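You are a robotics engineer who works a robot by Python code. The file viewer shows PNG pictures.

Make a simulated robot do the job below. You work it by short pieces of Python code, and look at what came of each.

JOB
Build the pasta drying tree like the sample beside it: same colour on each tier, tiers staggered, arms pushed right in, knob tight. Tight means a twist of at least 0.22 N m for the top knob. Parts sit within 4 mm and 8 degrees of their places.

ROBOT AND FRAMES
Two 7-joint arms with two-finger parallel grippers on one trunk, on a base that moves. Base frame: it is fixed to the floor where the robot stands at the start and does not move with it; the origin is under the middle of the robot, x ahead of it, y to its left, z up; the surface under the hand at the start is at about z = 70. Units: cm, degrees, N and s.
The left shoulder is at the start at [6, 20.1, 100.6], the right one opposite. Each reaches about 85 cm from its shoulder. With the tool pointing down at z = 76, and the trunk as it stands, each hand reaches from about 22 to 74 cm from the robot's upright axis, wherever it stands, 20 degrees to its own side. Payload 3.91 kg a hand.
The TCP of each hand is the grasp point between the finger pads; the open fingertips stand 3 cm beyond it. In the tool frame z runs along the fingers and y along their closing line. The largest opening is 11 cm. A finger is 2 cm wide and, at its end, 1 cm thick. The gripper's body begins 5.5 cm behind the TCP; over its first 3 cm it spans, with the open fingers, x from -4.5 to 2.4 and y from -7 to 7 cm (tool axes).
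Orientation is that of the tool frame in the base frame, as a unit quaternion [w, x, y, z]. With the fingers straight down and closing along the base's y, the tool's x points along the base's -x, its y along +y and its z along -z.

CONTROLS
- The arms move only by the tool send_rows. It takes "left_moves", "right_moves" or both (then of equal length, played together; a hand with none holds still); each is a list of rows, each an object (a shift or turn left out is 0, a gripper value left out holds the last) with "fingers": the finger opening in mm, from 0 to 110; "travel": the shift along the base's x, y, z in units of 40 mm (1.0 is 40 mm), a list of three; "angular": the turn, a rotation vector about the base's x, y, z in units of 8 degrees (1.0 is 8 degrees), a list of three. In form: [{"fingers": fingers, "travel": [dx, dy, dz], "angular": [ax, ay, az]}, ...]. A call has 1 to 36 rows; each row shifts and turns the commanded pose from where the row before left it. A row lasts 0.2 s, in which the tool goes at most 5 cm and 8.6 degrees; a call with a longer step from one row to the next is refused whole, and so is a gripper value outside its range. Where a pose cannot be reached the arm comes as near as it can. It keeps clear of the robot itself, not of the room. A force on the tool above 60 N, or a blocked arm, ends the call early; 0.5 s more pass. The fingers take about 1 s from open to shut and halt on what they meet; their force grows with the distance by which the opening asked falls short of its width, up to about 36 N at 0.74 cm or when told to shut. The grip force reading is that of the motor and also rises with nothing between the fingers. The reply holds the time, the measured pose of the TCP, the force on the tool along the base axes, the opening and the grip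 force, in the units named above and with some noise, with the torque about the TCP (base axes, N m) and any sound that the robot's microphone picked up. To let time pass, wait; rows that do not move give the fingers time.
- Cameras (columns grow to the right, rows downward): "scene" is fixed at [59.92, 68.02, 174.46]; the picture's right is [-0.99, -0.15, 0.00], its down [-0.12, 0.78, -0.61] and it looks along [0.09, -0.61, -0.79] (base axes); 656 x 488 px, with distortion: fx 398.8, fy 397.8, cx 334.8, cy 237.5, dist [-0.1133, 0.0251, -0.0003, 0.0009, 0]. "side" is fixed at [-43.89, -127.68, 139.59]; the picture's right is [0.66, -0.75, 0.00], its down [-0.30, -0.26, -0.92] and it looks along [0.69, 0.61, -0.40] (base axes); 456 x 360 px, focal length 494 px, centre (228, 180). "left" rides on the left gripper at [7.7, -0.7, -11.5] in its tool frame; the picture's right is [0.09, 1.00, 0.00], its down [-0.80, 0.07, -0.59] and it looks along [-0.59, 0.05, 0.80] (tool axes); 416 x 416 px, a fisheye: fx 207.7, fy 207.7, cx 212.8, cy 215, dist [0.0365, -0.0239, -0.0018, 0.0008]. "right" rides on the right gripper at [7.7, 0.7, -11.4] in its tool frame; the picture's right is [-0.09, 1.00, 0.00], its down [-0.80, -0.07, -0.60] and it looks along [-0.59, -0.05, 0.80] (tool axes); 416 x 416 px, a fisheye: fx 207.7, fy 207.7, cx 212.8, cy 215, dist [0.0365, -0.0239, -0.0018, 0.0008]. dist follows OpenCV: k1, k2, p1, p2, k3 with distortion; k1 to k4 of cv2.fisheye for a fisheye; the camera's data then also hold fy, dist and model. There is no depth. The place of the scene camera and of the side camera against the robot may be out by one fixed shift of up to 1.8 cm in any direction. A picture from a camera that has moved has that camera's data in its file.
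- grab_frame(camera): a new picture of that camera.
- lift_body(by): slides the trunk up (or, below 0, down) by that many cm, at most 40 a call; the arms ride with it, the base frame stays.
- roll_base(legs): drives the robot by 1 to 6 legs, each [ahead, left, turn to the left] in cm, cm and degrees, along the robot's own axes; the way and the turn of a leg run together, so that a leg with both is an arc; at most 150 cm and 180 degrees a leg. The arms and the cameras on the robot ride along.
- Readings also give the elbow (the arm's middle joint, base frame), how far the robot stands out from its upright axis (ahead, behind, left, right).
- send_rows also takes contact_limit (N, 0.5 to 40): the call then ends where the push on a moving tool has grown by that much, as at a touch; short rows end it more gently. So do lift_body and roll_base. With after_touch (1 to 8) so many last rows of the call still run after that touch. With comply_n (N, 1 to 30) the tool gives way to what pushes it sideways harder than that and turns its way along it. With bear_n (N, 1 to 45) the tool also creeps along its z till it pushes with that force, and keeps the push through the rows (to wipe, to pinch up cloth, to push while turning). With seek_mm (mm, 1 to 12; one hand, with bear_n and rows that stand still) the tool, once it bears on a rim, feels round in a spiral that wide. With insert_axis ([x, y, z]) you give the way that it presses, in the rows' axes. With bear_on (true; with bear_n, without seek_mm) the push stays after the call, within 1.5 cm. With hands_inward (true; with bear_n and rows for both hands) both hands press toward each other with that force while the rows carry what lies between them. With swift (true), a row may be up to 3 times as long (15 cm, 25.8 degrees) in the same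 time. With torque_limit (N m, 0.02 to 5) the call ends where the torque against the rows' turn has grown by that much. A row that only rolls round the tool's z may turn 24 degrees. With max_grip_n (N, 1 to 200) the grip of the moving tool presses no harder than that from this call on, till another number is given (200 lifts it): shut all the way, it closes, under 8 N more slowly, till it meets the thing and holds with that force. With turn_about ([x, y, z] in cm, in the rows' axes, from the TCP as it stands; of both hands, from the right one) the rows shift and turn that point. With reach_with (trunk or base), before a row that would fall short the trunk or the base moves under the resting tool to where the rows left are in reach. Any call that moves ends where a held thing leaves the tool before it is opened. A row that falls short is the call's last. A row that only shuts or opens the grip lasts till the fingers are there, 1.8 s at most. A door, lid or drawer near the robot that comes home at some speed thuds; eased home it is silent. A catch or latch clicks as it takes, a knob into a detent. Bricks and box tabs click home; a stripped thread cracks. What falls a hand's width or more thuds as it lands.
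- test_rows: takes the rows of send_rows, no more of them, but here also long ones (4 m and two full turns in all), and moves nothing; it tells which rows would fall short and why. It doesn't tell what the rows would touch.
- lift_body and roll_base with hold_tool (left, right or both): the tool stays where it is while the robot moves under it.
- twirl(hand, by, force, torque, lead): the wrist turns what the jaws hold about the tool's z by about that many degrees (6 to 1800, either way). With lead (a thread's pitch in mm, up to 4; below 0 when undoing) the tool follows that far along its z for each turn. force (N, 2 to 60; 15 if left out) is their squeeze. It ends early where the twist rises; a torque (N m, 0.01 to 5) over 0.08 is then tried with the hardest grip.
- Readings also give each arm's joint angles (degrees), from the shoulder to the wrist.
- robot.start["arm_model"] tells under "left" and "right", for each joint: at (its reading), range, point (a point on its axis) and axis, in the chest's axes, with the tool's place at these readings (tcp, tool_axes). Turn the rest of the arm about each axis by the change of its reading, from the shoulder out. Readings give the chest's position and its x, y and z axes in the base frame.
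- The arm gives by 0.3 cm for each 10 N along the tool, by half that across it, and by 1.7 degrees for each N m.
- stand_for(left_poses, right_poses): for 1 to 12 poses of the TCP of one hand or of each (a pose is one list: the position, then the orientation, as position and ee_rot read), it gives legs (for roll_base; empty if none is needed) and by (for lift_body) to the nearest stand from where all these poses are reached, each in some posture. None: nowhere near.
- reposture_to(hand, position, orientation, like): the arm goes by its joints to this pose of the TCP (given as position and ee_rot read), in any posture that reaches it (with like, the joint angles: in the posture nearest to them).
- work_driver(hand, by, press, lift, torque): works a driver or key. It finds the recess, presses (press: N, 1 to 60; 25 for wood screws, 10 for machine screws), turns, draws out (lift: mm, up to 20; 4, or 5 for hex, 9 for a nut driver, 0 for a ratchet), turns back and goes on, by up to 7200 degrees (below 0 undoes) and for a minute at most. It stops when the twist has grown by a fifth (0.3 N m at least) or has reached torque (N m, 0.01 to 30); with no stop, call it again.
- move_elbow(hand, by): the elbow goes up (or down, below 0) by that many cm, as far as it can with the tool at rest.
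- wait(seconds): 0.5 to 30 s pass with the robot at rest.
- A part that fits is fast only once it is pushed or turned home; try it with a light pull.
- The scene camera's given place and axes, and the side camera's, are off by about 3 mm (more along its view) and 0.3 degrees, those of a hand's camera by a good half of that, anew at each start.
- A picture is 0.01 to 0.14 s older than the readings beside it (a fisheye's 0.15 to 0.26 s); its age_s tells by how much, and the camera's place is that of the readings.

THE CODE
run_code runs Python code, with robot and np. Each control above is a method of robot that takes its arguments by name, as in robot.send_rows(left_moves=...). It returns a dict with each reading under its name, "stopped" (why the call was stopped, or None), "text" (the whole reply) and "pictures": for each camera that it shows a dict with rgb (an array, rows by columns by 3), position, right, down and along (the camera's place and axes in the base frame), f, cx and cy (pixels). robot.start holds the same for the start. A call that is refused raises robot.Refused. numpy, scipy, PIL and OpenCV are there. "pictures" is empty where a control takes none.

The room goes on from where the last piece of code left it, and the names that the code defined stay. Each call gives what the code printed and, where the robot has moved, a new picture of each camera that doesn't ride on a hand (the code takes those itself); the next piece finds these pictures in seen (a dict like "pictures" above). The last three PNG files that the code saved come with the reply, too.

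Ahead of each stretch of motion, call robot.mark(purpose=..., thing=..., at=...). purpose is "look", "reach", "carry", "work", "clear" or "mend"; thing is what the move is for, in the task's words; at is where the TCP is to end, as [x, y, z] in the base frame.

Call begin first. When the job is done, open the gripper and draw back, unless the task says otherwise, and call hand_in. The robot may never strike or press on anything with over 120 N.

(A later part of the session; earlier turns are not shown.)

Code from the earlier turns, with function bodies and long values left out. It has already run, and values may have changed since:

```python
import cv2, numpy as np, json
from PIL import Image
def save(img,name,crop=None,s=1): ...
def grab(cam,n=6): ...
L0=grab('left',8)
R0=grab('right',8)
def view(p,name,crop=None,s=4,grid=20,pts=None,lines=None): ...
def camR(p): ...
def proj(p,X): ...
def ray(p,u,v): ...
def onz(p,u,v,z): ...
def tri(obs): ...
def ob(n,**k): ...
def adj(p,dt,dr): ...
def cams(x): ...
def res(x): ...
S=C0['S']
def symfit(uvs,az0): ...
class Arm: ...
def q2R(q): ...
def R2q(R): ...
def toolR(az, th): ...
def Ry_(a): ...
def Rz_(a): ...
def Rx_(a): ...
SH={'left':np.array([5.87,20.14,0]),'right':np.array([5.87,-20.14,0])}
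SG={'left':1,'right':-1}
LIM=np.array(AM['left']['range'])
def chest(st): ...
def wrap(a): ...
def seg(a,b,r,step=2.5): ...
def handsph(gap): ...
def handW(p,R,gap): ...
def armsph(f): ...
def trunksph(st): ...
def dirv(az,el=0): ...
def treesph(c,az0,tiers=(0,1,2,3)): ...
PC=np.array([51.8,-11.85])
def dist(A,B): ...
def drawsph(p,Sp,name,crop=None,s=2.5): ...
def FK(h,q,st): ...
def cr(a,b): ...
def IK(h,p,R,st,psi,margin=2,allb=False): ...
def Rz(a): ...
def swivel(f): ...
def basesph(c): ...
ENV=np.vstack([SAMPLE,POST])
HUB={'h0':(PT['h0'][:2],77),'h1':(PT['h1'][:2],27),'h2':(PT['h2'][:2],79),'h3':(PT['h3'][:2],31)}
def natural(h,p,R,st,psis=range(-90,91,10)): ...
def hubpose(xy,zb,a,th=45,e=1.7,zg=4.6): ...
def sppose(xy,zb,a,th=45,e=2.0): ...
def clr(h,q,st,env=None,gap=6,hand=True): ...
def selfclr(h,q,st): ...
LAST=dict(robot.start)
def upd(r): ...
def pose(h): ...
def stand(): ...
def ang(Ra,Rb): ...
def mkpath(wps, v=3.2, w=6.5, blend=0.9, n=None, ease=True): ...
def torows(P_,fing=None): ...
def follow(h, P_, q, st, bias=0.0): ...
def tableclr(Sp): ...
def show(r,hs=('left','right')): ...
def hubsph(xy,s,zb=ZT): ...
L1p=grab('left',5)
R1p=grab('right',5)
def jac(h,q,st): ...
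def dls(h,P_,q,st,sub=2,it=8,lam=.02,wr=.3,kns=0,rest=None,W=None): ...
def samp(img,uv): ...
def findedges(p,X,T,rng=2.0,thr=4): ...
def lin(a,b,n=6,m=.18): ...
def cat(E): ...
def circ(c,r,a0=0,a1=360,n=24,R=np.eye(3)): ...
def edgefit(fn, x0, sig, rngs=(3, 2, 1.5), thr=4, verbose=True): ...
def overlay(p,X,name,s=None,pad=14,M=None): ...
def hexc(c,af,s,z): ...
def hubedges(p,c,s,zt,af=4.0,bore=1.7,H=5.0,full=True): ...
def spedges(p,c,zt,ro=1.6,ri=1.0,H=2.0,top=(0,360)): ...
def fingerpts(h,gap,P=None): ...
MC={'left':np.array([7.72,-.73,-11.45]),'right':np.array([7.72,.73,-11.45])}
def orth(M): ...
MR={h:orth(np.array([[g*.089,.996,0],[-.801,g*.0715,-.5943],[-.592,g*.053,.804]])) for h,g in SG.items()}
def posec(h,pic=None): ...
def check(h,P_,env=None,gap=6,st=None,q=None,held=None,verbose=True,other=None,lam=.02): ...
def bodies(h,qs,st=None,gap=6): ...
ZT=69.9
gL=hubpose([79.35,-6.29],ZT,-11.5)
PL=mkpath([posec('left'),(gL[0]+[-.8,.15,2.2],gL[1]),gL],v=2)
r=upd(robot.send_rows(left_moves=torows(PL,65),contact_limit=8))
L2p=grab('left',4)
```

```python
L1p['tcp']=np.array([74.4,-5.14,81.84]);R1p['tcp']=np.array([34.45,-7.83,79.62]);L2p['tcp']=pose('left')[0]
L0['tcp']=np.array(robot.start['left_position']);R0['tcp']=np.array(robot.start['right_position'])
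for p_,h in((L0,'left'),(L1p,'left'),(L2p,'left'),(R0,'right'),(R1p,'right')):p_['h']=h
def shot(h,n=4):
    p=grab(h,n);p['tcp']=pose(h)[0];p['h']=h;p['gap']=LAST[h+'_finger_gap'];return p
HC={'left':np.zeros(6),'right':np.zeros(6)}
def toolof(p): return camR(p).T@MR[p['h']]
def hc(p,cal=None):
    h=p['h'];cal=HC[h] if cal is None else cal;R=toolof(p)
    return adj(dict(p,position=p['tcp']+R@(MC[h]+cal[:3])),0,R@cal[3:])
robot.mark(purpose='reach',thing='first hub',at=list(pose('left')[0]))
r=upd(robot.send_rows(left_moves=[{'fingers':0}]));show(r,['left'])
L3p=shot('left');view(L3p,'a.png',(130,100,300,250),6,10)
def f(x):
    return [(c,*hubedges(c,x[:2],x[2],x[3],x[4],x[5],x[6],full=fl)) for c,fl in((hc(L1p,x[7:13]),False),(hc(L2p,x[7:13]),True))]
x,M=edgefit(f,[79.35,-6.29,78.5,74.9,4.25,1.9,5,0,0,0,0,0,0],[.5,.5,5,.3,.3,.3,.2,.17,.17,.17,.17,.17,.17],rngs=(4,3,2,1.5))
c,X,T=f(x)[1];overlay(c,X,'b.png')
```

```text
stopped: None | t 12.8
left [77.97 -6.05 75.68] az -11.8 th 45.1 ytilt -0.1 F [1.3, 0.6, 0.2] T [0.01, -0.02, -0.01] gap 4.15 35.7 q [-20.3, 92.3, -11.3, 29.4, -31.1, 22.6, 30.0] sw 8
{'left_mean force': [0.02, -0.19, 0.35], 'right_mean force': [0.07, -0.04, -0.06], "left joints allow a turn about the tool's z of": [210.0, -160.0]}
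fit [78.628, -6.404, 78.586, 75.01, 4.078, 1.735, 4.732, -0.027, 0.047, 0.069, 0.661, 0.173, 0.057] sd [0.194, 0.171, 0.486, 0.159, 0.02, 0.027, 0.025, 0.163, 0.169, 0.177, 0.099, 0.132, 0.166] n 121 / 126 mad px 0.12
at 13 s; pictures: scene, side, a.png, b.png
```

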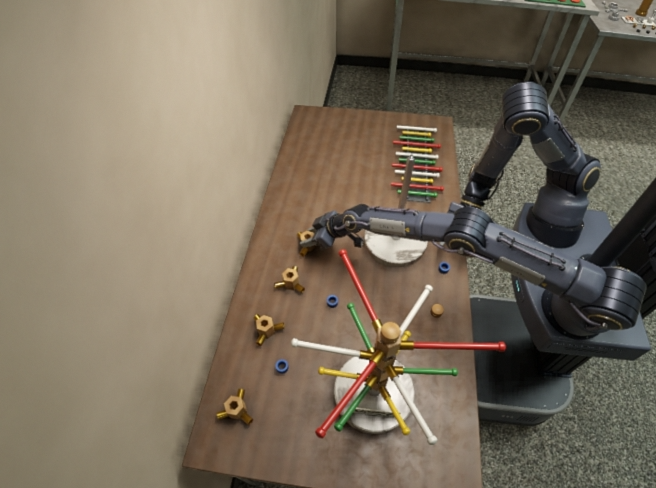

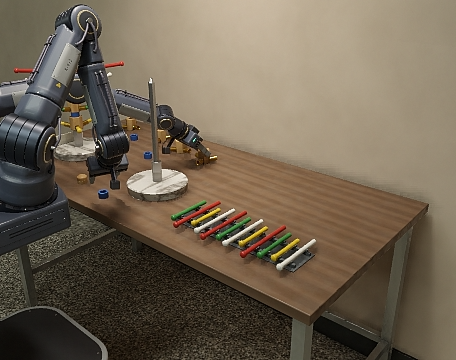

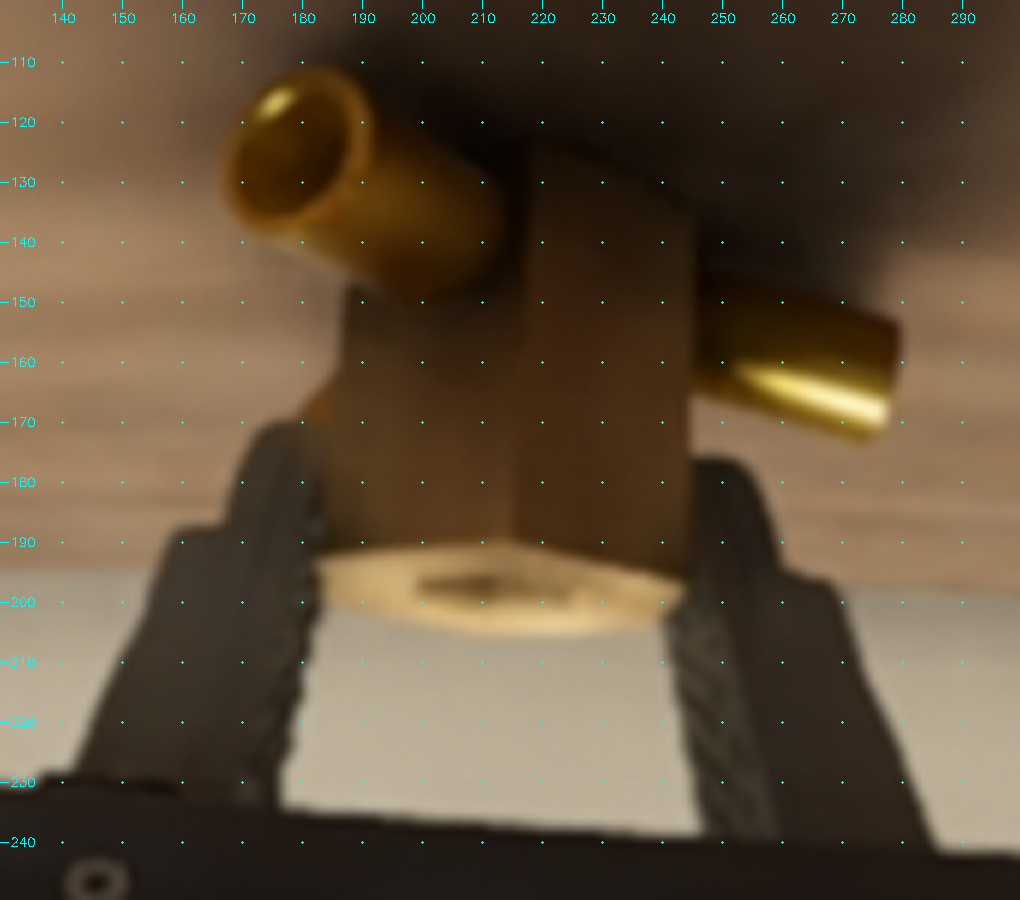

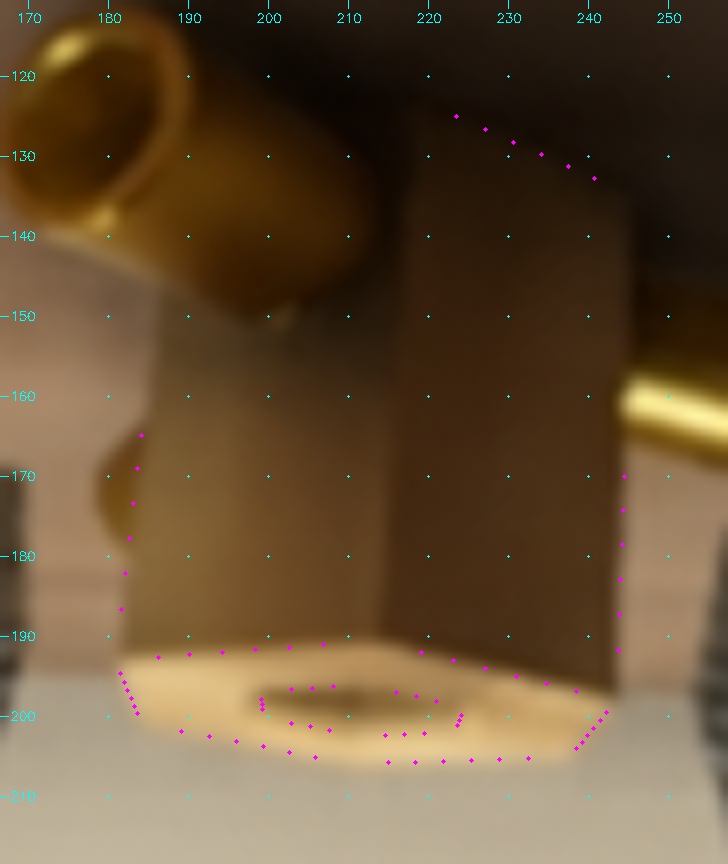

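```python
for af in(4.2,4.3):
  o=[]
  for P_,fl in((L1p,False),(L2p,True)):
    c=hc(P_)
    x,M=edgefit(lambda x:[(c,*hubedges(c,x[:2],x[2],x[3],af,x[4],x[5],full=fl))],[79.2,-6.3,78.5,74.85,1.85,4.9],[1,1,5,1,.3,.3],rngs=(4,3,2,1.5))
    o.append(np.array([x[0],x[1],x[3]])-P_['tcp'])
  print(af,'delta tcp by image',o[0]-o[1],'reading',L2p['tcp']-L1p['tcp'],'cam',posec('left',L2p)[0]-posec('left',L1p)[0])
print(ang(toolof(L2p),q2R([0.38,0.103,0.918,-0.043])),posec('left',L3p)[0],LAST['left_ee_rot'],R2q(toolof(L3p)))
S1=grab('scene',8)
def f(x):
    return [(S,*hubedges(S,x[4*i:4*i+2],x[4*i+2],x[4*i+3],x[16],x[17],full=False)) for i in range(4)]
x0=sum([[*HUB[k][0],HUB[k][1],74.8] for k in HUB],[])+[4.2,1.8]
x,M=edgefit(f,x0,[.5,.5,5,.01]*4+[.3,.3],rngs=(1.5,1))
```

```text
fit [79.05, -6.282, 78.803, 74.874, 1.885, 4.9] sd [0.069, 0.017, 0.827, 0.039, 0.028, 0.3] n 54 / 54 mad px 0.11
fit [79.014, -6.357, 78.961, 74.986, 1.733, 4.875] sd [0.035, 0.009, 0.514, 0.009, 0.026, 0.026] n 66 / 72 mad px 0.12
4.2 delta tcp by image [ 3.63 -0.83 -6.26] reading [ 3.59 -0.9  -6.15] cam [ 3.65 -0.66 -6.31]
fit [79.477, -6.364, 78.893, 74.646, 1.929, 4.9] sd [0.071, 0.017, 0.837, 0.04, 0.029, 0.3] n 54 / 54 mad px 0.11
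fit [79.36, -6.415, 79.054, 74.906, 1.777, 4.991] sd [0.036, 0.009, 0.51, 0.009, 0.025, 0.026] n 66 / 72 mad px 0.11
4.3 delta tcp by image [ 3.71 -0.85 -6.41] reading [ 3.59 -0.9  -6.15] cam [ 3.65 -0.66 -6.31]
0.9461693959537885 [78.07 -5.76 75.71] [0.38, 0.095, 0.919, -0.04] [0.3802623529069026, 0.09611797586866132, 0.9190123415828708, -0.0397264860639144]
fit [79.394, -6.248, 78.584, 74.8, 81.706, 8.449, 28.607, 74.8, 85.289, 24.594, 81.211, 74.8, 87.341, 47.035, 29.963, 74.8, 4.291, 1.897] sd [0.022, 0.024, 1.855, 0.01, 0.02, 0.022, 1.723, 0.01, 0.019, 0.018, 1.574, 0.01, 0.016, 0.015, 1.345, 0.01, 0.016, 0.022] n 215 / 216 mad px 0.09
at 13 s; pictures: none, as the robot has not moved
```

```python
AF=4.27;HH=4.96;BORE=1.78
def hubedges_side(p,c,s,zt,af=4.27,H=4.96):
    # edges seen while held between the fingers
    o=hexc(c,af,s,zt);lo=hexc(c,af,s,zt-H);E=[];v=p['position']-np.r_[c,zt]
    vis=[(v-af/2*dirv(s+60*k))@dirv(s+60*k)>0 for k in range(6)]
    for k in range(6):
        cs=dirv(s+60*k)@(v/np.linalg.norm(v))
        if abs(cs)>.5: E.append(lin(o[k-1],o[k]))
        if vis[k] and k%2==1: E.append(lin(lo[k-1],lo[k]))
    return cat(E)
c=hc(L3p)
x,M=edgefit(lambda x:[(c,*hubedges(c,x[:2],x[2],x[3],AF,BORE,HH))],[79.25,-6.3,78.3,74.9],[.5,.5,1,.3],rngs=(3,2,1.5))
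overlay(c,hubedges(c,x[:2],x[2],x[3],AF,BORE,HH)[0],'a.png')
Rt=toolof(L3p);print('hub top in tool',Rt.T@(np.array([x[0],x[1],x[3]])-L3p['tcp']))
p0,R0_=pose('left')
heldL=hubsph([79.3,-6.3],78.5);heldL=np.c_[(heldL[:,:3]-p0)@R0_,heldL[:,3]]
wL=(np.array([67,3,103.]),toolR(-8,45))
PL=mkpath([(p0,R0_),(p0+[-.3,0,4],R0_),(np.array([74,-1,89]),toolR(-10,45)),wL])
qL,o=check('left',PL,gap=4.2,held=heldL);BL=bodies('left',qL,gap=4.2)
gR=sppose([36.3,-3.35],ZT,66);PR=mkpath([pose('right'),(gR[0]+[0,0,2.5],gR[1]),gR],v=2)
qR,o=check('right',PR,other=BL[-1]);print(o[:,4])
for a2 in(60,75,90):
    w=(np.r_[PC,104]-14*dirv(a2),toolR(a2,45))
    print(a2,[(ps,[q.round() for q in IK('right',*w,stand(),ps)]) for ps in(-60,-40,-20)])
```

```text
fit [79.329, -6.395, 77.124, 74.843] sd [0.034, 0.012, 0.983, 0.011] n 66 / 72 mad px 0.29
hub top in tool [-0.4  -0.06  1.58]
left n 12 arm/hand/table/self/other/q6/lim [ 6.8  4.7 -0.6 28.9  7.7 20.1 25.7] at [ 0  0  0 12  6  5  0] sw [8. 8.] err 0.0 q [-33.  43. -16.  75. -32.  28.  32.]
right n 6 arm/hand/table/self/other/q6/lim [14.6  3.   0.6  5.1  7.  63.4 -0.8] at [6 6 6 5 6 0 0] sw [20. 28.] err 0.0 q [ -39.   76.  -45.  131.  127.   71. -172.]
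[11.96 11.27 10.02  8.59  7.59  7.15  7.05]
60 [(-60, [array([ 84.,  31.,  91., 105., -15.,  53., -56.]), array([-96., -31., -89., 105., -15.,  53., -56.])]), (-40, [array([ 78.,  16.,  73., 105.,   9.,  52., -77.]), array([-102.,  -16., -107.,  105.,    9.,   52.,  -77.])]), (-20, [array([  6.,   6., -12., 105.,  32.,  58., -96.]), array([   6.,    6.,  -12.,  105., -148.,  -58.,   84.])])]
75 [(-60, [array([ 66.,  35.,  74.,  89., -11.,  68., -73.]), array([-114.,  -35., -106.,   89.,  -11.,   68.,  -73.])]), (-40, [array([ 52.,  23.,  47.,  89.,   9.,  68., -88.])]), (-20, [array([  16.,   18.,   -2.,   89.,   28.,   72., -103.]), array([  16.,   18.,   -2.,   89., -152.,  -72.,   77.])])]
90 [(-60, [array([ 48.,  41.,  60.,  71., -10.,  84., -85.])]), (-40, [array([ 36.,  33.,  33.,  71.,   7.,  84., -97.])]), (-20, [array([  15.,   30.,   -1.,   71.,   24.,   87., -109.]), array([  15.,   30.,   -1.,   71., -156.,  -87.,   71.])])]
at 13 s; pictures: a.png
```

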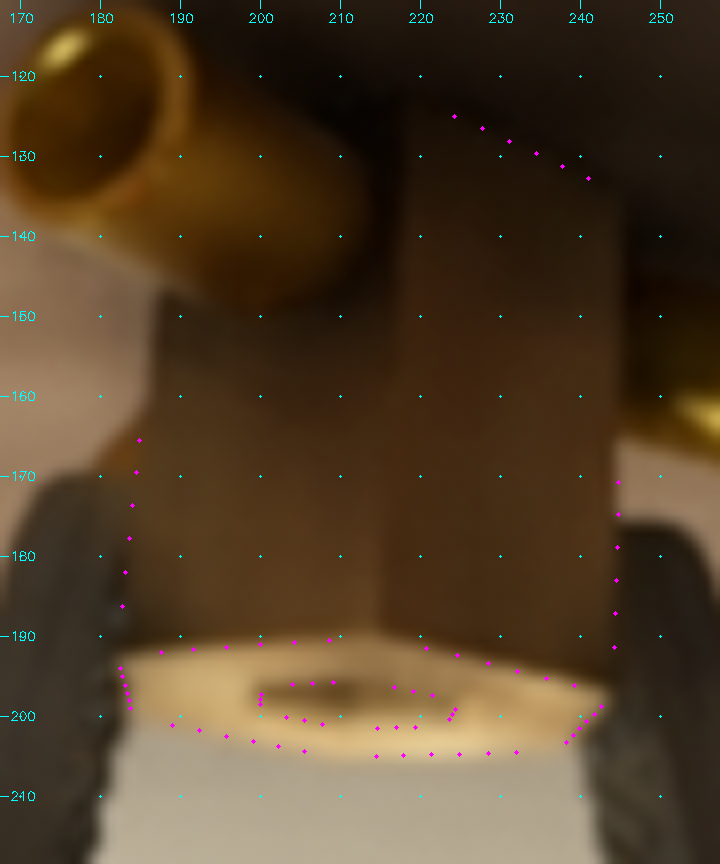

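```python
robot.mark(purpose='carry',thing='first hub',at=list(wL[0]))
r=upd(robot.send_rows(left_moves=torows(PL)));show(r,['left'])
L4p=shot('left')
PR=mkpath([pose('right'),(gR[0]+[0,0,2.5],gR[1]),gR],v=2)
print(robot.test_rows(right_moves=torows(PR))['text'])
robot.mark(purpose='reach',thing='first spacer',at=list(gR[0]))
r=upd(robot.send_rows(right_moves=torows(PR,52),contact_limit=8));show(r,['right']);print(gR[0])
R2p=shot('right')
view(L4p,'a.png',None,2.6,20);view(R2p,'b.png',(130,100,300,250),6,10)
```

```text
stopped: None | t 15.6
left [ 66.96   3.04 103.09] az -7.9 th 44.9 ytilt -0.2 F [0.8, 0.7, -0.6] T [0.0, 0.02, -0.04] gap 4.15 35.8 q [-33.2, 43.0, -16.8, 75.0, -30.8, 28.1, 31.4] sw 8
{"left joints allow a turn about the tool's z of": [220.0, -200.0]}
every row is in reach
stopped: None | t 19.0
right [35.62 -4.92 73.21] az 66.1 th 45.0 ytilt 0.2 F [0.6, 0.7, 0.2] T [0.01, -0.01, -0.02] gap 5.19 0.0 q [-38.1, 75.4, -45.2, 131.2, 126.1, 71.7, -172.6] sw 28
{"right joints allow a turn about the tool's z of": [360.0, -30.0]}
[35.72 -4.64 73.21]
at 19 s; pictures: scene, side, a.png, b.png
```

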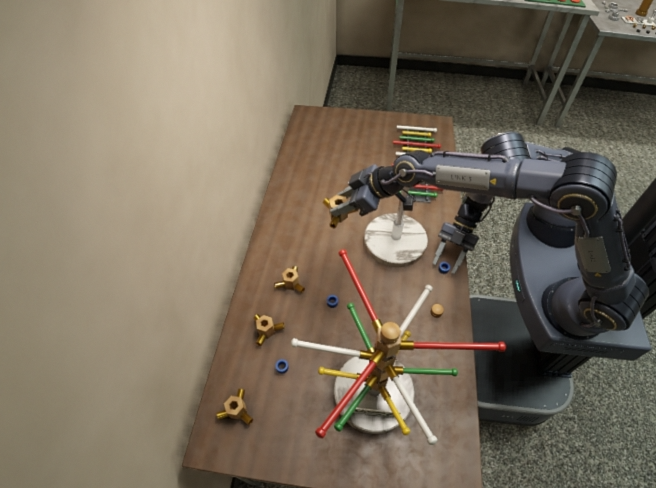

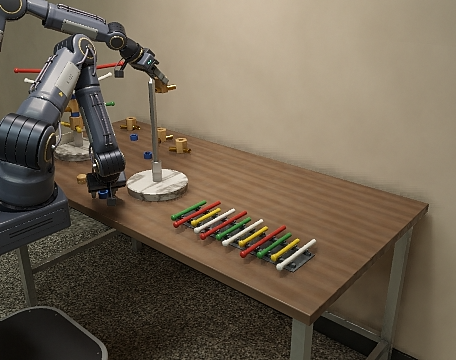

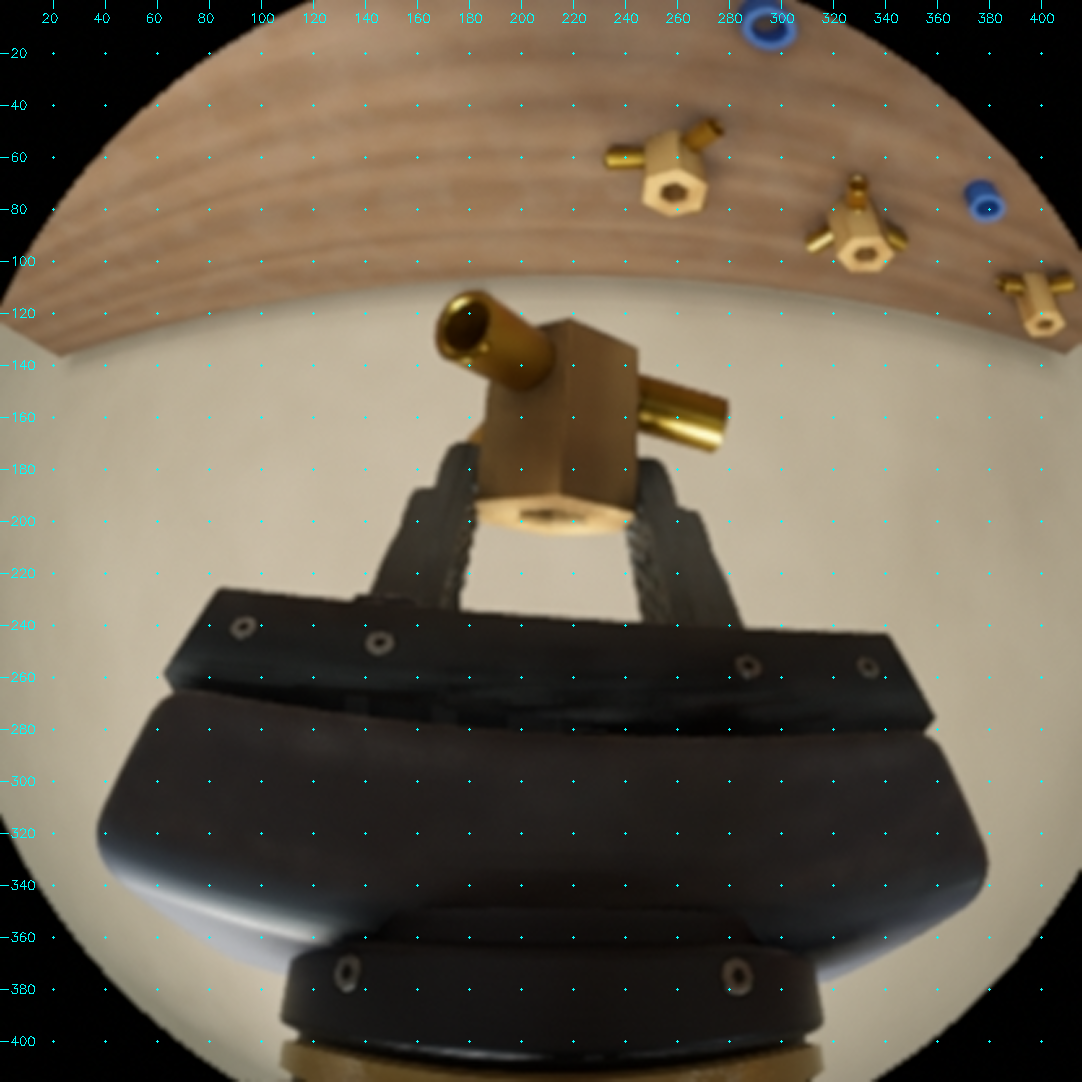

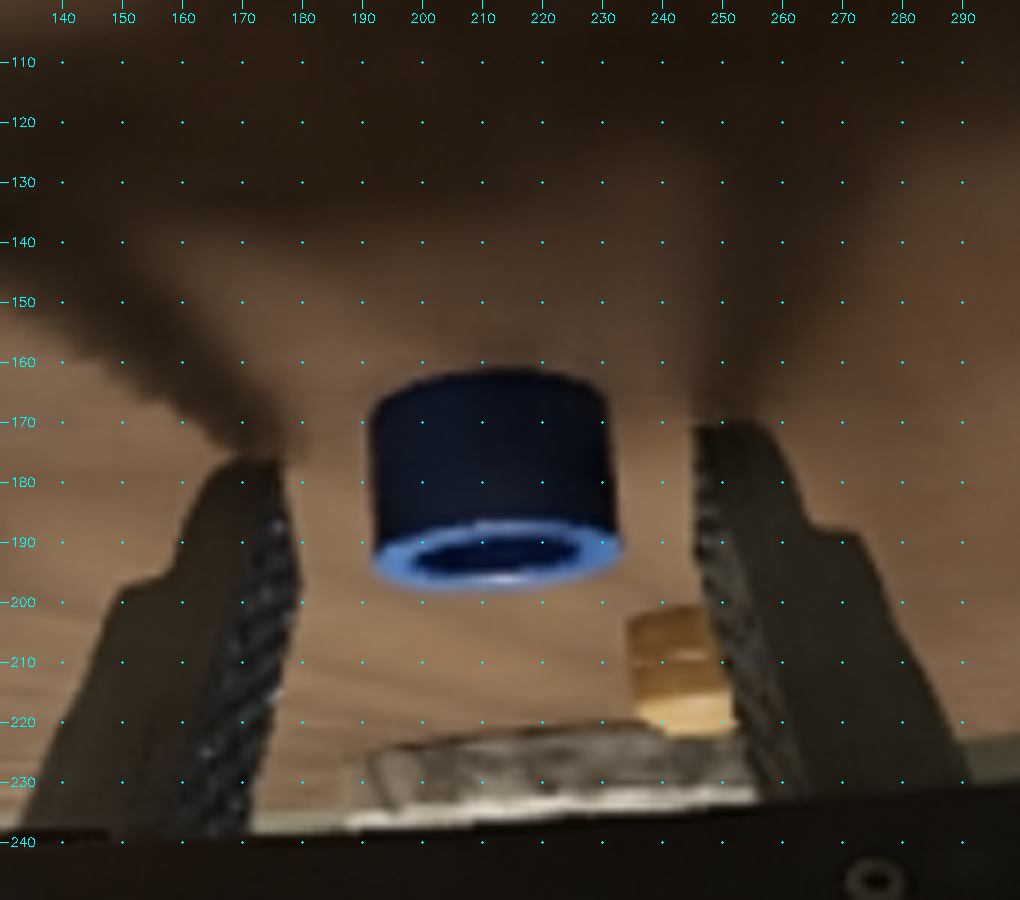

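```python
for ro in(1.53,1.58):
  for P_ in(R1p,R2p):
    c=hc(P_)
    x,M=edgefit(lambda x:[(c,*spedges(c,x[:2],x[2],ro,x[3],x[4]))],[36.3,-3.35,71.85,1.03,1.9],[1,1,1,.2,.3],rngs=(4,3,2,1.5))
    print('  in tool',toolof(P_).T@(x[:3]-P_['tcp']))
c0=adj(L0,0,[0,0,0]);x,M=edgefit(lambda x:[(hc(L0),*cat([circ(x[:3],x[3]),circ(x[:3],x[4],n=16)]))],[36.3,-3.35,71.85,1.55,1.0],[1,1,.01,.2,.2],rngs=(2,1.5))
view(L4p,'a.png',(155,100,295,220),8,10)
```

```text
fit [36.149, -3.858, 72.262, 1.005, 1.845] sd [0.031, 0.071, 0.044, 0.013, 0.021] n 62 / 62 mad px 0.09
  in tool [ 2.17 -0.22  8.25]
fit [36.166, -3.644, 71.884, 0.992, 1.872] sd [0.032, 0.064, 0.021, 0.016, 0.017] n 57 / 62 mad px 0.20
  in tool [-0.05  0.01  1.92]
fit [36.376, -3.33, 71.942, 1.039, 1.903] sd [0.032, 0.074, 0.046, 0.014, 0.022] n 62 / 62 mad px 0.10
  in tool [ 1.99 -0.25  8.88]
fit [36.381, -3.212, 71.755, 1.023, 1.932] sd [0.033, 0.066, 0.022, 0.016, 0.017] n 57 / 62 mad px 0.20
  in tool [-0.3  -0.01  2.35]
fit [36.153, -3.208, 71.85, 1.618, 1.129] sd [0.018, 0.016, 0.01, 0.017, 0.016] n 32 / 40 mad px 0.08
at 19 s; pictures: a.png
```

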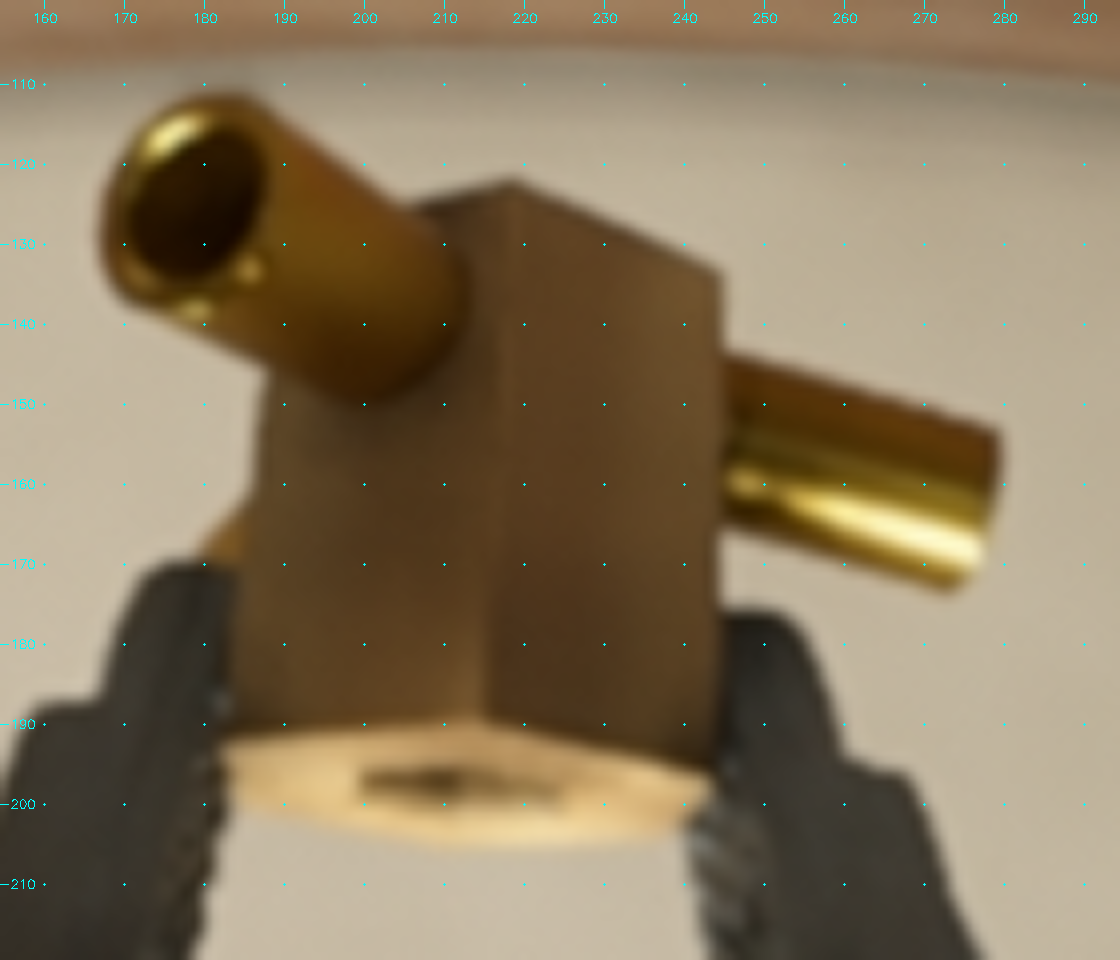

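```python
p,R=pose('right')
robot.mark(purpose='reach',thing='first spacer',at=list(p+.3*dirv(66)))
r=upd(robot.send_rows(right_moves=[{'travel':list((.3*dirv(66)+[0,0,-.05])/4),'fingers':42},{'fingers':0}]));show(r,['right'])
R3p=shot('right');view(R3p,'a.png',(150,130,280,240),7,10)
def jcheck(h,q0,q1,env=None,gap=4,st=None,other=None,n=25,verbose=True):
    st=st or stand();qs=[np.array(q0)+(np.array(q1)-q0)*t for t in np.linspace(0,1,n)];env=ENV if env is None else env
    if other is None:
        oh='left' if h=='right' else 'right';other=bodies(oh,[LAST[oh+'_joint angles']],st,LAST[oh+'_finger_gap'])[0]
    o=[]
    for q in qs:
        f=FK(h,q,st);A=armsph(f);H=handW(f['p'],f['R'],gap)
        o.append([dist(A,env),dist(H,env),tableclr(H),selfclr(h,q,st),dist(np.vstack([A,H]),other),*f['p']])
    o=np.array(o)
    if verbose:print('joint path arm/hand/table/self/other',o[:,:5].min(0).round(1),o[:,:5].argmin(0),'\n',o[::4,5:].round().tolist())
    return o
p,R=pose('right')
wR=(np.r_[PC,106]-13*dirv(75),toolR(75,45));qw=IK('right',*wR,stand(),-45)[0];print(qw)
for up in([0,-2,7],[1,-8,14]):
    PR=mkpath([(p,R),(p+[0,0,3],R),(p+up,R)]);qR,o=check('right',PR,gap=3)
    jcheck('right',qR[-1],qw)
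```

```text
stopped: None | t 20.1
right [35.89 -4.58 73.21] az 66.1 th 44.9 ytilt -0.1 F [-0.2, 0.4, 1.1] T [0.02, -0.04, -0.02] gap 3.08 35.7 q [-39.8, 76.7, -46.2, 130.9, 127.0, 72.9, -171.1] sw 30
{"right joints allow a turn about the tool's z of": [360.0, -30.0]}
[ 55.26  24.24  55.81  87.31   4.73  68.78 -82.04]
right n 5 arm/hand/table/self/other/q6/lim [14.6  4.2  0.6  5.3  6.7 69.7  0.9] at [0 0 0 0 2 5 0] sw [30. 29.] err 0.0 q [ -45.   63.  -56.  136.  114.   70. -164.]
joint path arm/hand/table/self/other [7.  0.1 7.3 6.9 7.9] [12 16  1  1  0] 
 [[36.0, -7.0, 80.0], [34.0, -2.0, 82.0], [35.0, -0.0, 86.0], [38.0, -2.0, 91.0], [42.0, -8.0, 96.0], [45.0, -15.0, 100.0], [48.0, -24.0, 106.0]]
right n 8 arm/hand/table/self/other/q6/lim [14.6  4.2  0.6  5.3  6.8 70.4  0.9] at [0 0 0 0 2 5 0] sw [30. 28.] err 0.0 q [ -47.   50.  -73.  134.   90.   71. -154.]
joint path arm/hand/table/self/other [11.1  2.7 12.8 11.2 11. ] [12 15  4  5  0] 
 [[37.0, -13.0, 87.0], [36.0, -10.0, 86.0], [36.0, -8.0, 87.0], [38.0, -9.0, 90.0], [41.0, -12.0, 94.0], [45.0, -18.0, 99.0], [48.0, -24.0, 106.0]]
at 20 s; pictures: scene, side, a.png
```

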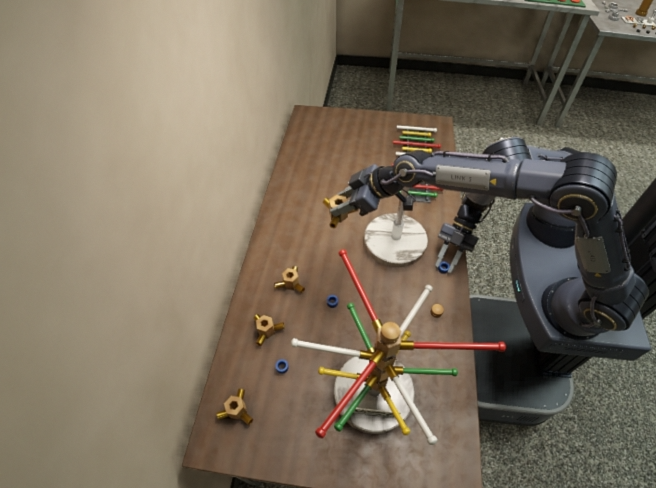

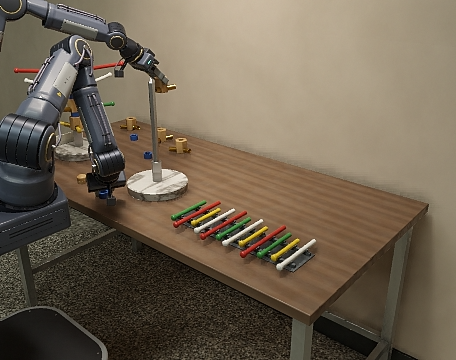

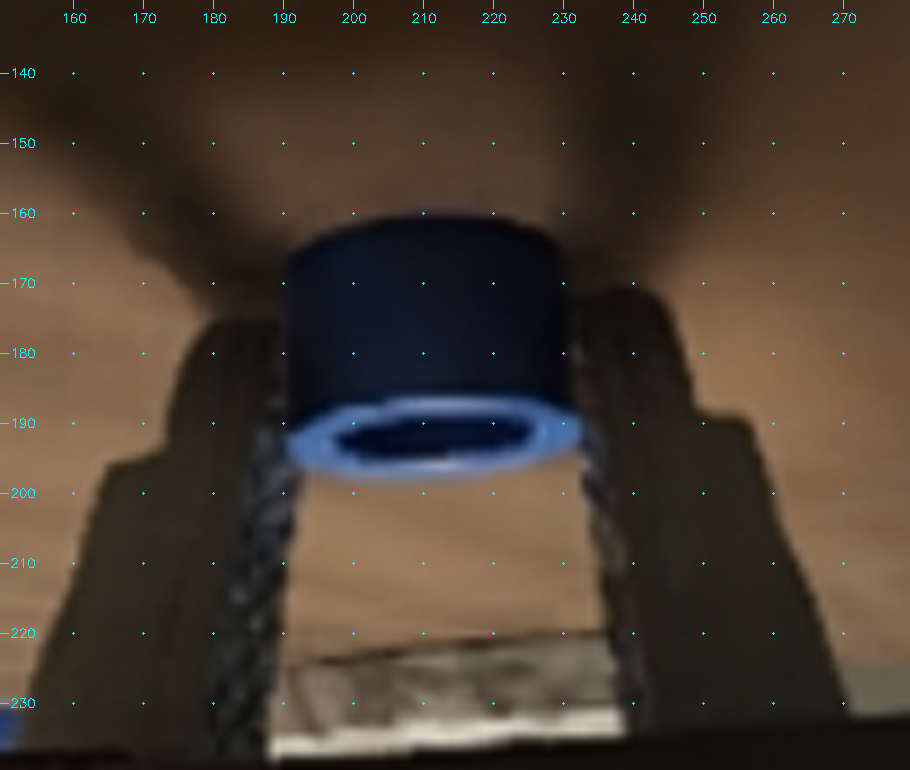

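```python
wR=(np.array([54,-26,111.]),toolR(64,45))
for sw in(-35,-50):
  qw=IK('right',*wR,stand(),sw)[0];print(qw)
  for tgt,a in(([38,-24,95],66),([42,-28,100],64),([45,-30,104],64)):
    PR=mkpath([(p,R),(p+[0,0,3],R),(p+[0,-5,10],R),(np.array(tgt,float),toolR(a,45))]);qR,o=check('right',PR,gap=3)
    jcheck('right',qR[-1],qw)
BRw=bodies('right',[IK('right',*wR,stand(),-50)[0]],gap=3)[0]
hov=hubpose(PC,109,1.5)
PL=mkpath([pose('left'),(np.array([60,2,112.]),toolR(-5,45)),(hov[0]+[1,5,1.5],toolR(0,45)),hov])
qL,o=check('left',PL,gap=4.2,held=heldL,other=BRw);print(o[:,1])
qL2,o=check('left',mkpath([hov,hubpose(PC,79.7,1.5)]),q=qL[-1],gap=4.2,other=BRw);print(o[:,5])
```

```text
[ 32.64  21.51  29.2   73.94  13.32  71.08 -76.66]
right n 12 arm/hand/table/self/other/q6/lim [14.6  4.2  0.6  5.3  6.8 70.7  0.9] at [0 0 0 0 2 4 0] sw [30. 26.] err 0.0 q [ -41.   39.  -91.  121.   67.   83. -145.]
joint path arm/hand/table/self/other [19.   7.1 19.3 16.  14.3] [13 15  7  0  0] 
 [[38.0, -24.0, 95.0], [39.0, -23.0, 93.0], [41.0, -22.0, 93.0], [44.0, -21.0, 94.0], [48.0, -22.0, 98.0], [51.0, -24.0, 103.0], [54.0, -26.0, 111.0]]
right n 14 arm/hand/table/self/other/q6/lim [14.6  4.2  0.6  5.3  6.8 70.7  0.9] at [0 0 0 0 2 4 0] sw [30. 26.] err 0.0 q [ -38.   37.  -92.  107.   64.   89. -134.]
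joint path arm/hand/table/self/other [21.6  8.6 22.6 20.9 14.3] [14 19  8  0  0] 
 [[42.0, -28.0, 100.0], [43.0, -27.0, 97.0], [44.0, -25.0, 96.0], [47.0, -24.0, 97.0], [49.0, -24.0, 100.0], [52.0, -25.0, 104.0], [54.0, -26.0, 111.0]]
right n 16 arm/hand/table/self/other/q6/lim [14.6  4.2  0.6  5.3  6.8 70.6  0.9] at [0 0 0 0 2 5 0] sw [30. 26.] err 0.0 q [ -34.   36.  -90.   96.   63.   94. -127.]
joint path arm/hand/table/self/other [23.6  9.3 25.3 23.8 14.3] [15 21 10  0  0] 
 [[45.0, -30.0, 104.0], [46.0, -29.0, 100.0], [47.0, -27.0, 99.0], [48.0, -26.0, 99.0], [50.0, -26.0, 101.0], [52.0, -26.0, 105.0], [54.0, -26.0, 111.0]]
[ 48.09  27.39  55.57  73.94  -1.7   70.13 -66.78]
right n 12 arm/hand/table/self/other/q6/lim [14.6  4.2  0.6  5.3  6.8 70.7  0.9] at [0 0 0 0 2 4 0] sw [30. 26.] err 0.0 q [ -41.   39.  -91.  121.   67.   83. -145.]
joint path arm/hand/table/self/other [15.9  5.3 17.  16.  14.3] [14 17  8  0  0] 
 [[38.0, -24.0, 95.0], [38.0, -22.0, 92.0], [40.0, -20.0, 90.0], [42.0, -19.0, 92.0], [46.0, -20.0, 95.0], [51.0, -22.0, 102.0], [54.0, -26.0, 111.0]]
right n 14 arm/hand/table/self/other/q6/lim [14.6  4.2  0.6  5.3  6.8 70.7  0.9] at [0 0 0 0 2 4 0] sw [30. 26.] err 0.0 q [ -38.   37.  -92.  107.   64.   89. -134.]
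joint path arm/hand/table/self/other [18.5  7.3 19.8 20.9 14.3] [14 16  9  0  0] 
 [[42.0, -28.0, 100.0], [42.0, -26.0, 95.0], [43.0, -24.0, 93.0], [45.0, -22.0, 94.0], [48.0, -22.0, 97.0], [52.0, -23.0, 103.0], [54.0, -26.0, 111.0]]
right n 16 arm/hand/table/self/other/q6/lim [14.6  4.2  0.6  5.3  6.8 70.6  0.9] at [0 0 0 0 2 5 0] sw [30. 26.] err 0.0 q [ -34.   36.  -90.   96.   63.   94. -127.]
joint path arm/hand/table/self/other [20.6  8.1 22.1 23.8 14.3] [15 19 10  0  0] 
 [[45.0, -30.0, 104.0], [45.0, -28.0, 99.0], [46.0, -26.0, 96.0], [47.0, -24.0, 96.0], [50.0, -24.0, 98.0], [52.0, -24.0, 103.0], [54.0, -26.0, 111.0]]
left n 12 arm/hand/table/self/other/q6/lim [13.2  1.  26.9 27.8  5.6 28.3 56.4] at [ 0 12  0  6 12  0 12] sw [9. 0.] err 0.0 q [-66.  40. -21.  72. -39.  59.  61.]
[8.6  8.98 9.85 9.56 9.71 9.9  8.28 6.36 5.   4.09 2.41 1.33 1.03]
left n 12 arm/hand/table/self/other/q6/lim [ 8.9  1.1 12.9 13.9  5.3 17.3 49.5] at [10  8 12 12  2 12 12] sw [  0. -22.] err 0.0 q [-71.  69. -37.  95. -52.  17. 102.]
[58.64 57.34 54.34 50.12 45.95 41.82 37.71 33.62 29.52 25.44 21.37 18.54 17.34]
at 20 s; pictures: none, as the robot has not moved
```

```python
p,R=pose('right')
PR=mkpath([(p,R),(p+[0,0,3],R),(p+[0,-5,10],R),(np.array([41,-27,99.]),toolR(65,45))])
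qw=IK('right',*wR,stand(),-42)[0]
robot.mark(purpose='carry',thing='first spacer',at=list(wR[0]))
r=upd(robot.send_rows(right_moves=torows(PR)));show(r,['right'])
o=jcheck('right',LAST['right_joint angles'],qw)
if o[:,:5].min()>4:
    r=upd(robot.reposture_to(hand='right',position=list(wR[0]),orientation=R2q(wR[1]),like=[float(a) for a in qw]));show(r,['right'])
    R4p=shot('right',6);view(R4p,'a.png',None,2.6,20)
```

```text
stopped: None | t 23.3
right [ 40.85 -27.17  99.03] az 65.0 th 45.0 ytilt 0.2 F [0.7, 0.3, 0.0] T [-0.01, 0.01, 0.01] gap 3.08 36.3 q [-39.1, 39.3, -93.9, 109.9, 64.9, 90.6, -137.7] sw 28
{"right joints allow a turn about the tool's z of": [310.0, -50.0]}
joint path arm/hand/table/self/other [19.7  7.9 20.1 20.  14.3] [14 19  9  0  0] 
 [[41.0, -27.0, 99.0], [41.0, -25.0, 95.0], [43.0, -24.0, 94.0], [45.0, -23.0, 94.0], [48.0, -23.0, 97.0], [51.0, -24.0, 103.0], [54.0, -26.0, 111.0]]
stopped: None | t 28.3
right [ 54.04 -25.97 110.91] az 64.1 th 44.7 ytilt -0.2 F [-0.1, 0.3, -0.1] T [-0.01, -0.03, 0.0] gap 3.08 36.0 q [41.7, 23.9, 43.6, 74.1, 6.2, 70.2, -72.2] sw -42
at 28 s; pictures: scene, side, a.png
```

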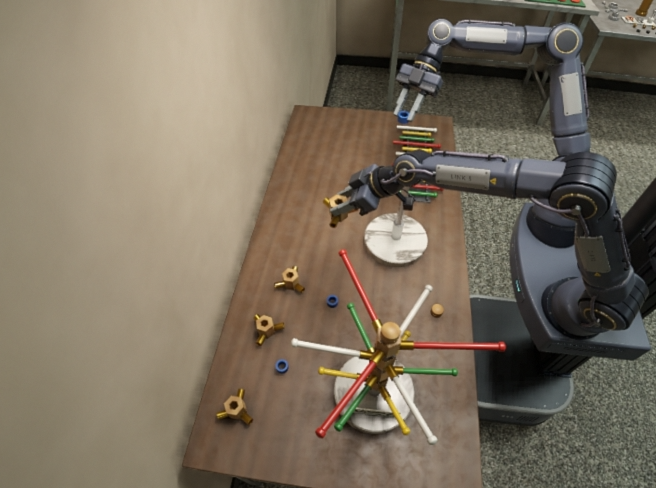

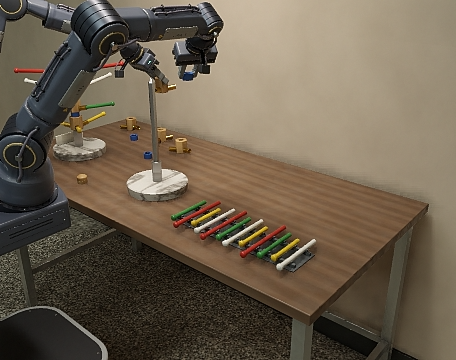

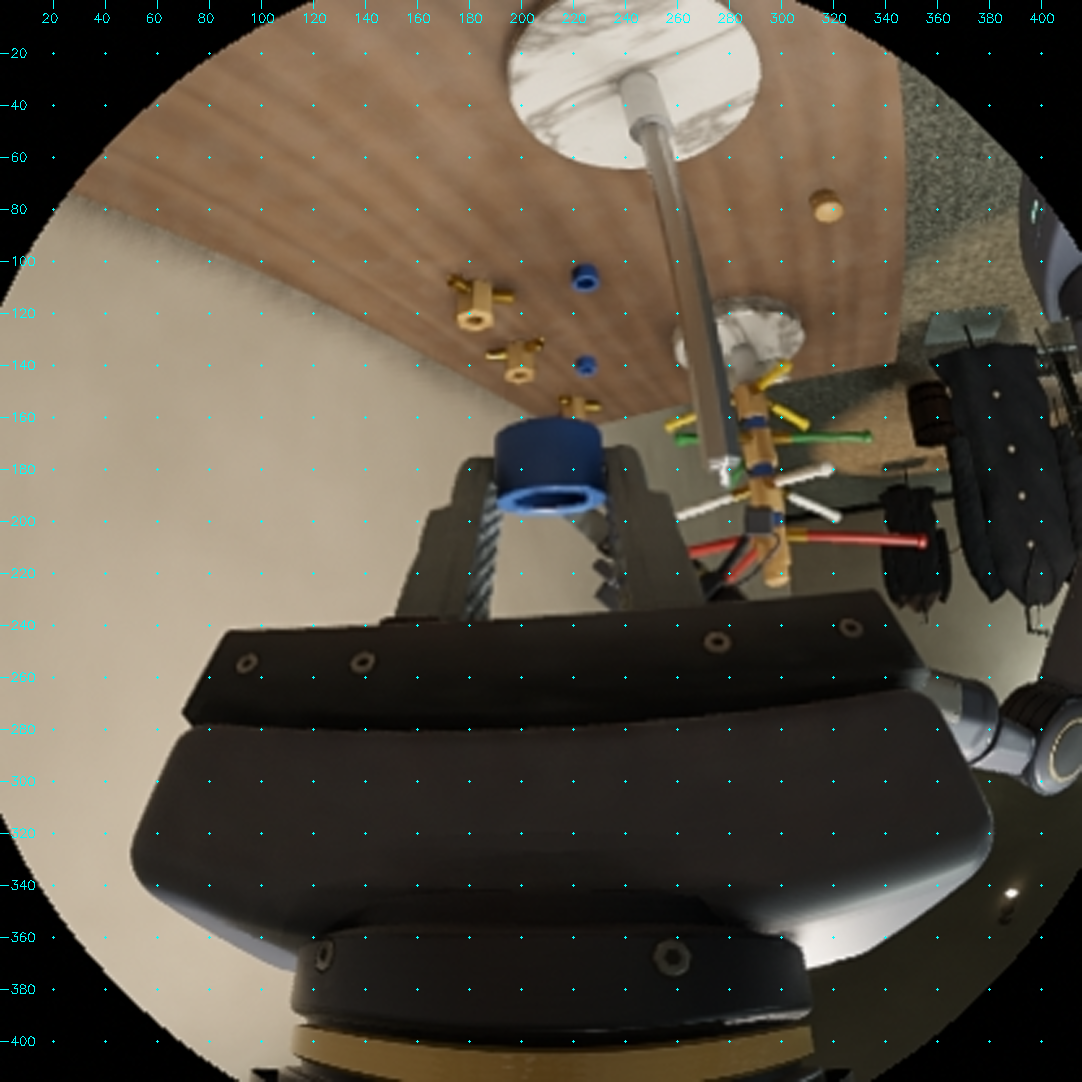

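```python
def postedges(p,c,s,af,z0,z1,n=14,inner=True):
    o=hexc(c,af,s,z0);v=p['position']-np.r_[c,z0];E=[]
    vis=[(v-af/2*dirv(s+60*k))@dirv(s+60*k)>0 for k in range(6)]
    for k in range(6):
        if vis[k]!=vis[(k+1)%6] or (inner and vis[k] and vis[(k+1)%6]): E.append(lin(o[k],o[k]+[0,0,z1-z0],n,0.02))
    return cat(E)
ims=[]
for nm,c,z0,z1 in(('R4',hc(R4p),92,104.5),('R1',hc(R1p),80.5,86),('R0',hc(R0),92,104),('L0',hc(L0),84,96)):
    v=np.r_[PC,0]-c['position'];v[2]=0;v/=np.linalg.norm(v);lat=np.array([-v[1],v[0]])
    # keep the set of edges fixed from the first guess
    x,M=edgefit(lambda x:[(c,*postedges(c,PC+x[0]*lat,x[1],x[2],z0,z1))],[0,31.5,1.6],[.4,6,.15],rngs=(2,1.5,1.2),thr=2) if True else 0
    print(nm,'view az',np.degrees(np.arctan2(v[1],v[0])),lat)
    ims.append(overlay(c,postedges(c,PC+x[0]*lat,x[1],x[2],z0,z1)[0],None,s=8,pad=10))
def tile(ims,name):
    H=max(i.shape[0] for i in ims);Image.fromarray(np.hstack([np.pad(i,((0,H-i.shape[0]),(0,4),(0,0))) for i in ims])).save(name)
tile(ims,'a.png')
view(R4p,'b.png',(255,150,305,200),18,5)
```

```text
fit [-0.051, 32.944, 1.497] sd [0.01, 1.266, 0.021] n 39 / 56 mad px 0.11
R4 view az 80.58100488704761 [-0.99  0.16]
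fit [0.076, 29.14, 1.806] sd [0.009, 0.797, 0.015] n 56 / 56 mad px 0.22
R1 view az 20.38666710418556 [-0.35  0.94]
fit [-0.123, 30.486, 1.779] sd [0.011, 1.156, 0.023] n 42 / 56 mad px 0.06
R0 view az 43.17633644693472 [-0.68  0.73]
Traceback (most recent call last):
  File "code27", line 12, in <module>
    x,M=edgefit(lambda x:[(c,*postedges(c,PC+x[0]*lat,x[1],x[2],z0,z1))],[0,31.5,1.6],[.4,6,.15],rngs=(2,1.5,1.2),thr=2) if True else 0
        ~~~~~~~^^^^^^^^^^^^^^^^^^^^^^^^^^^^^^^^^^^^^^^^^^^^^^^^^^^^^^^^^^^^^^^^^^^^^^^^^^^^^^^^^^^^^^^^^^^^^^^^^^^^^^^^^
  File "code15", line 25, in edgefit
    s=least_squares(r,x,loss='cauchy',f_scale=1.5,x_scale=sig);x=s.x
  File "code15", line 24, in r
    def r(x): return np.concatenate([(((proj(p,X)-m[0])*m[1]).sum(1)*m[2])/.3 for (p,X,T),m in zip(fn(x),M)]+[(x-x0)/sig])
                                        ~~~~~~~~~^~~~~
ValueError: operands could not be broadcast together with shapes (42,2) (56,2)
at 28 s; pictures: none, as the robot has not moved
```

```python
def postedges(p,c,s,af,z0,z1,n=14,inner=True,ref=None):
    o=hexc(c,af,s,z0);rc,rs=ref or (PC,31);v=p['position']-np.r_[rc,z0];E=[]
    vis=[(v-.85*dirv(rs+60*k))@dirv(rs+60*k)>0 for k in range(6)]
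    for k in range(6):
        if vis[k]!=vis[(k+1)%6] or (inner and vis[k] and vis[(k+1)%6]): E.append(lin(o[k],o[k]+[0,0,z1-z0],n,0.02))
    return cat(E)
def tile(ims,name):
    H=max(i.shape[0] for i in ims);Image.fromarray(np.hstack([np.pad(i,((0,H-i.shape[0]),(0,4),(0,0))) for i in ims])).save(name)
hov=hubpose(PC,108.6,1.0)
PL=mkpath([pose('left'),(np.array([60,2,112.]),toolR(-5,45)),(hov[0]+[1,5,2],toolR(0,45)),hov])
qL,o=check('left',PL,gap=4.2,held=heldL)
robot.mark(purpose='carry',thing='first hub',at=list(hov[0]))
r=upd(robot.send_rows(left_moves=torows(PL)));show(r,['left']);print(hov[0])
L5p=shot('left',6);R5p=shot('right',6)
view(L5p,'a.png',(150,20,300,220),6,10);view(R5p,'b.png',(235,140,325,240),11,10)
```

```text
left n 12 arm/hand/table/self/other/q6/lim [13.3  0.6 26.8 27.9  5.5 28.4 57.2] at [ 0 12  0  6 12  0 12] sw [9. 0.] err 0.0 q [-66.  40. -21.  72. -39.  58.  61.]
stopped: None | t 31.7
left [ 50.63 -11.69 114.26] az 0.8 th 45.3 ytilt 0.2 F [0.0, 0.4, -1.6] T [0.02, 0.01, -0.02] gap 4.15 35.6 q [-65.5, 39.0, -21.1, 73.0, -38.6, 57.7, 61.0] sw 0
{"left joints allow a turn about the tool's z of": [240.0, -160.0]}
[ 50.6  -11.87 114.4 ]
at 32 s; pictures: scene, side, a.png, b.png
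```

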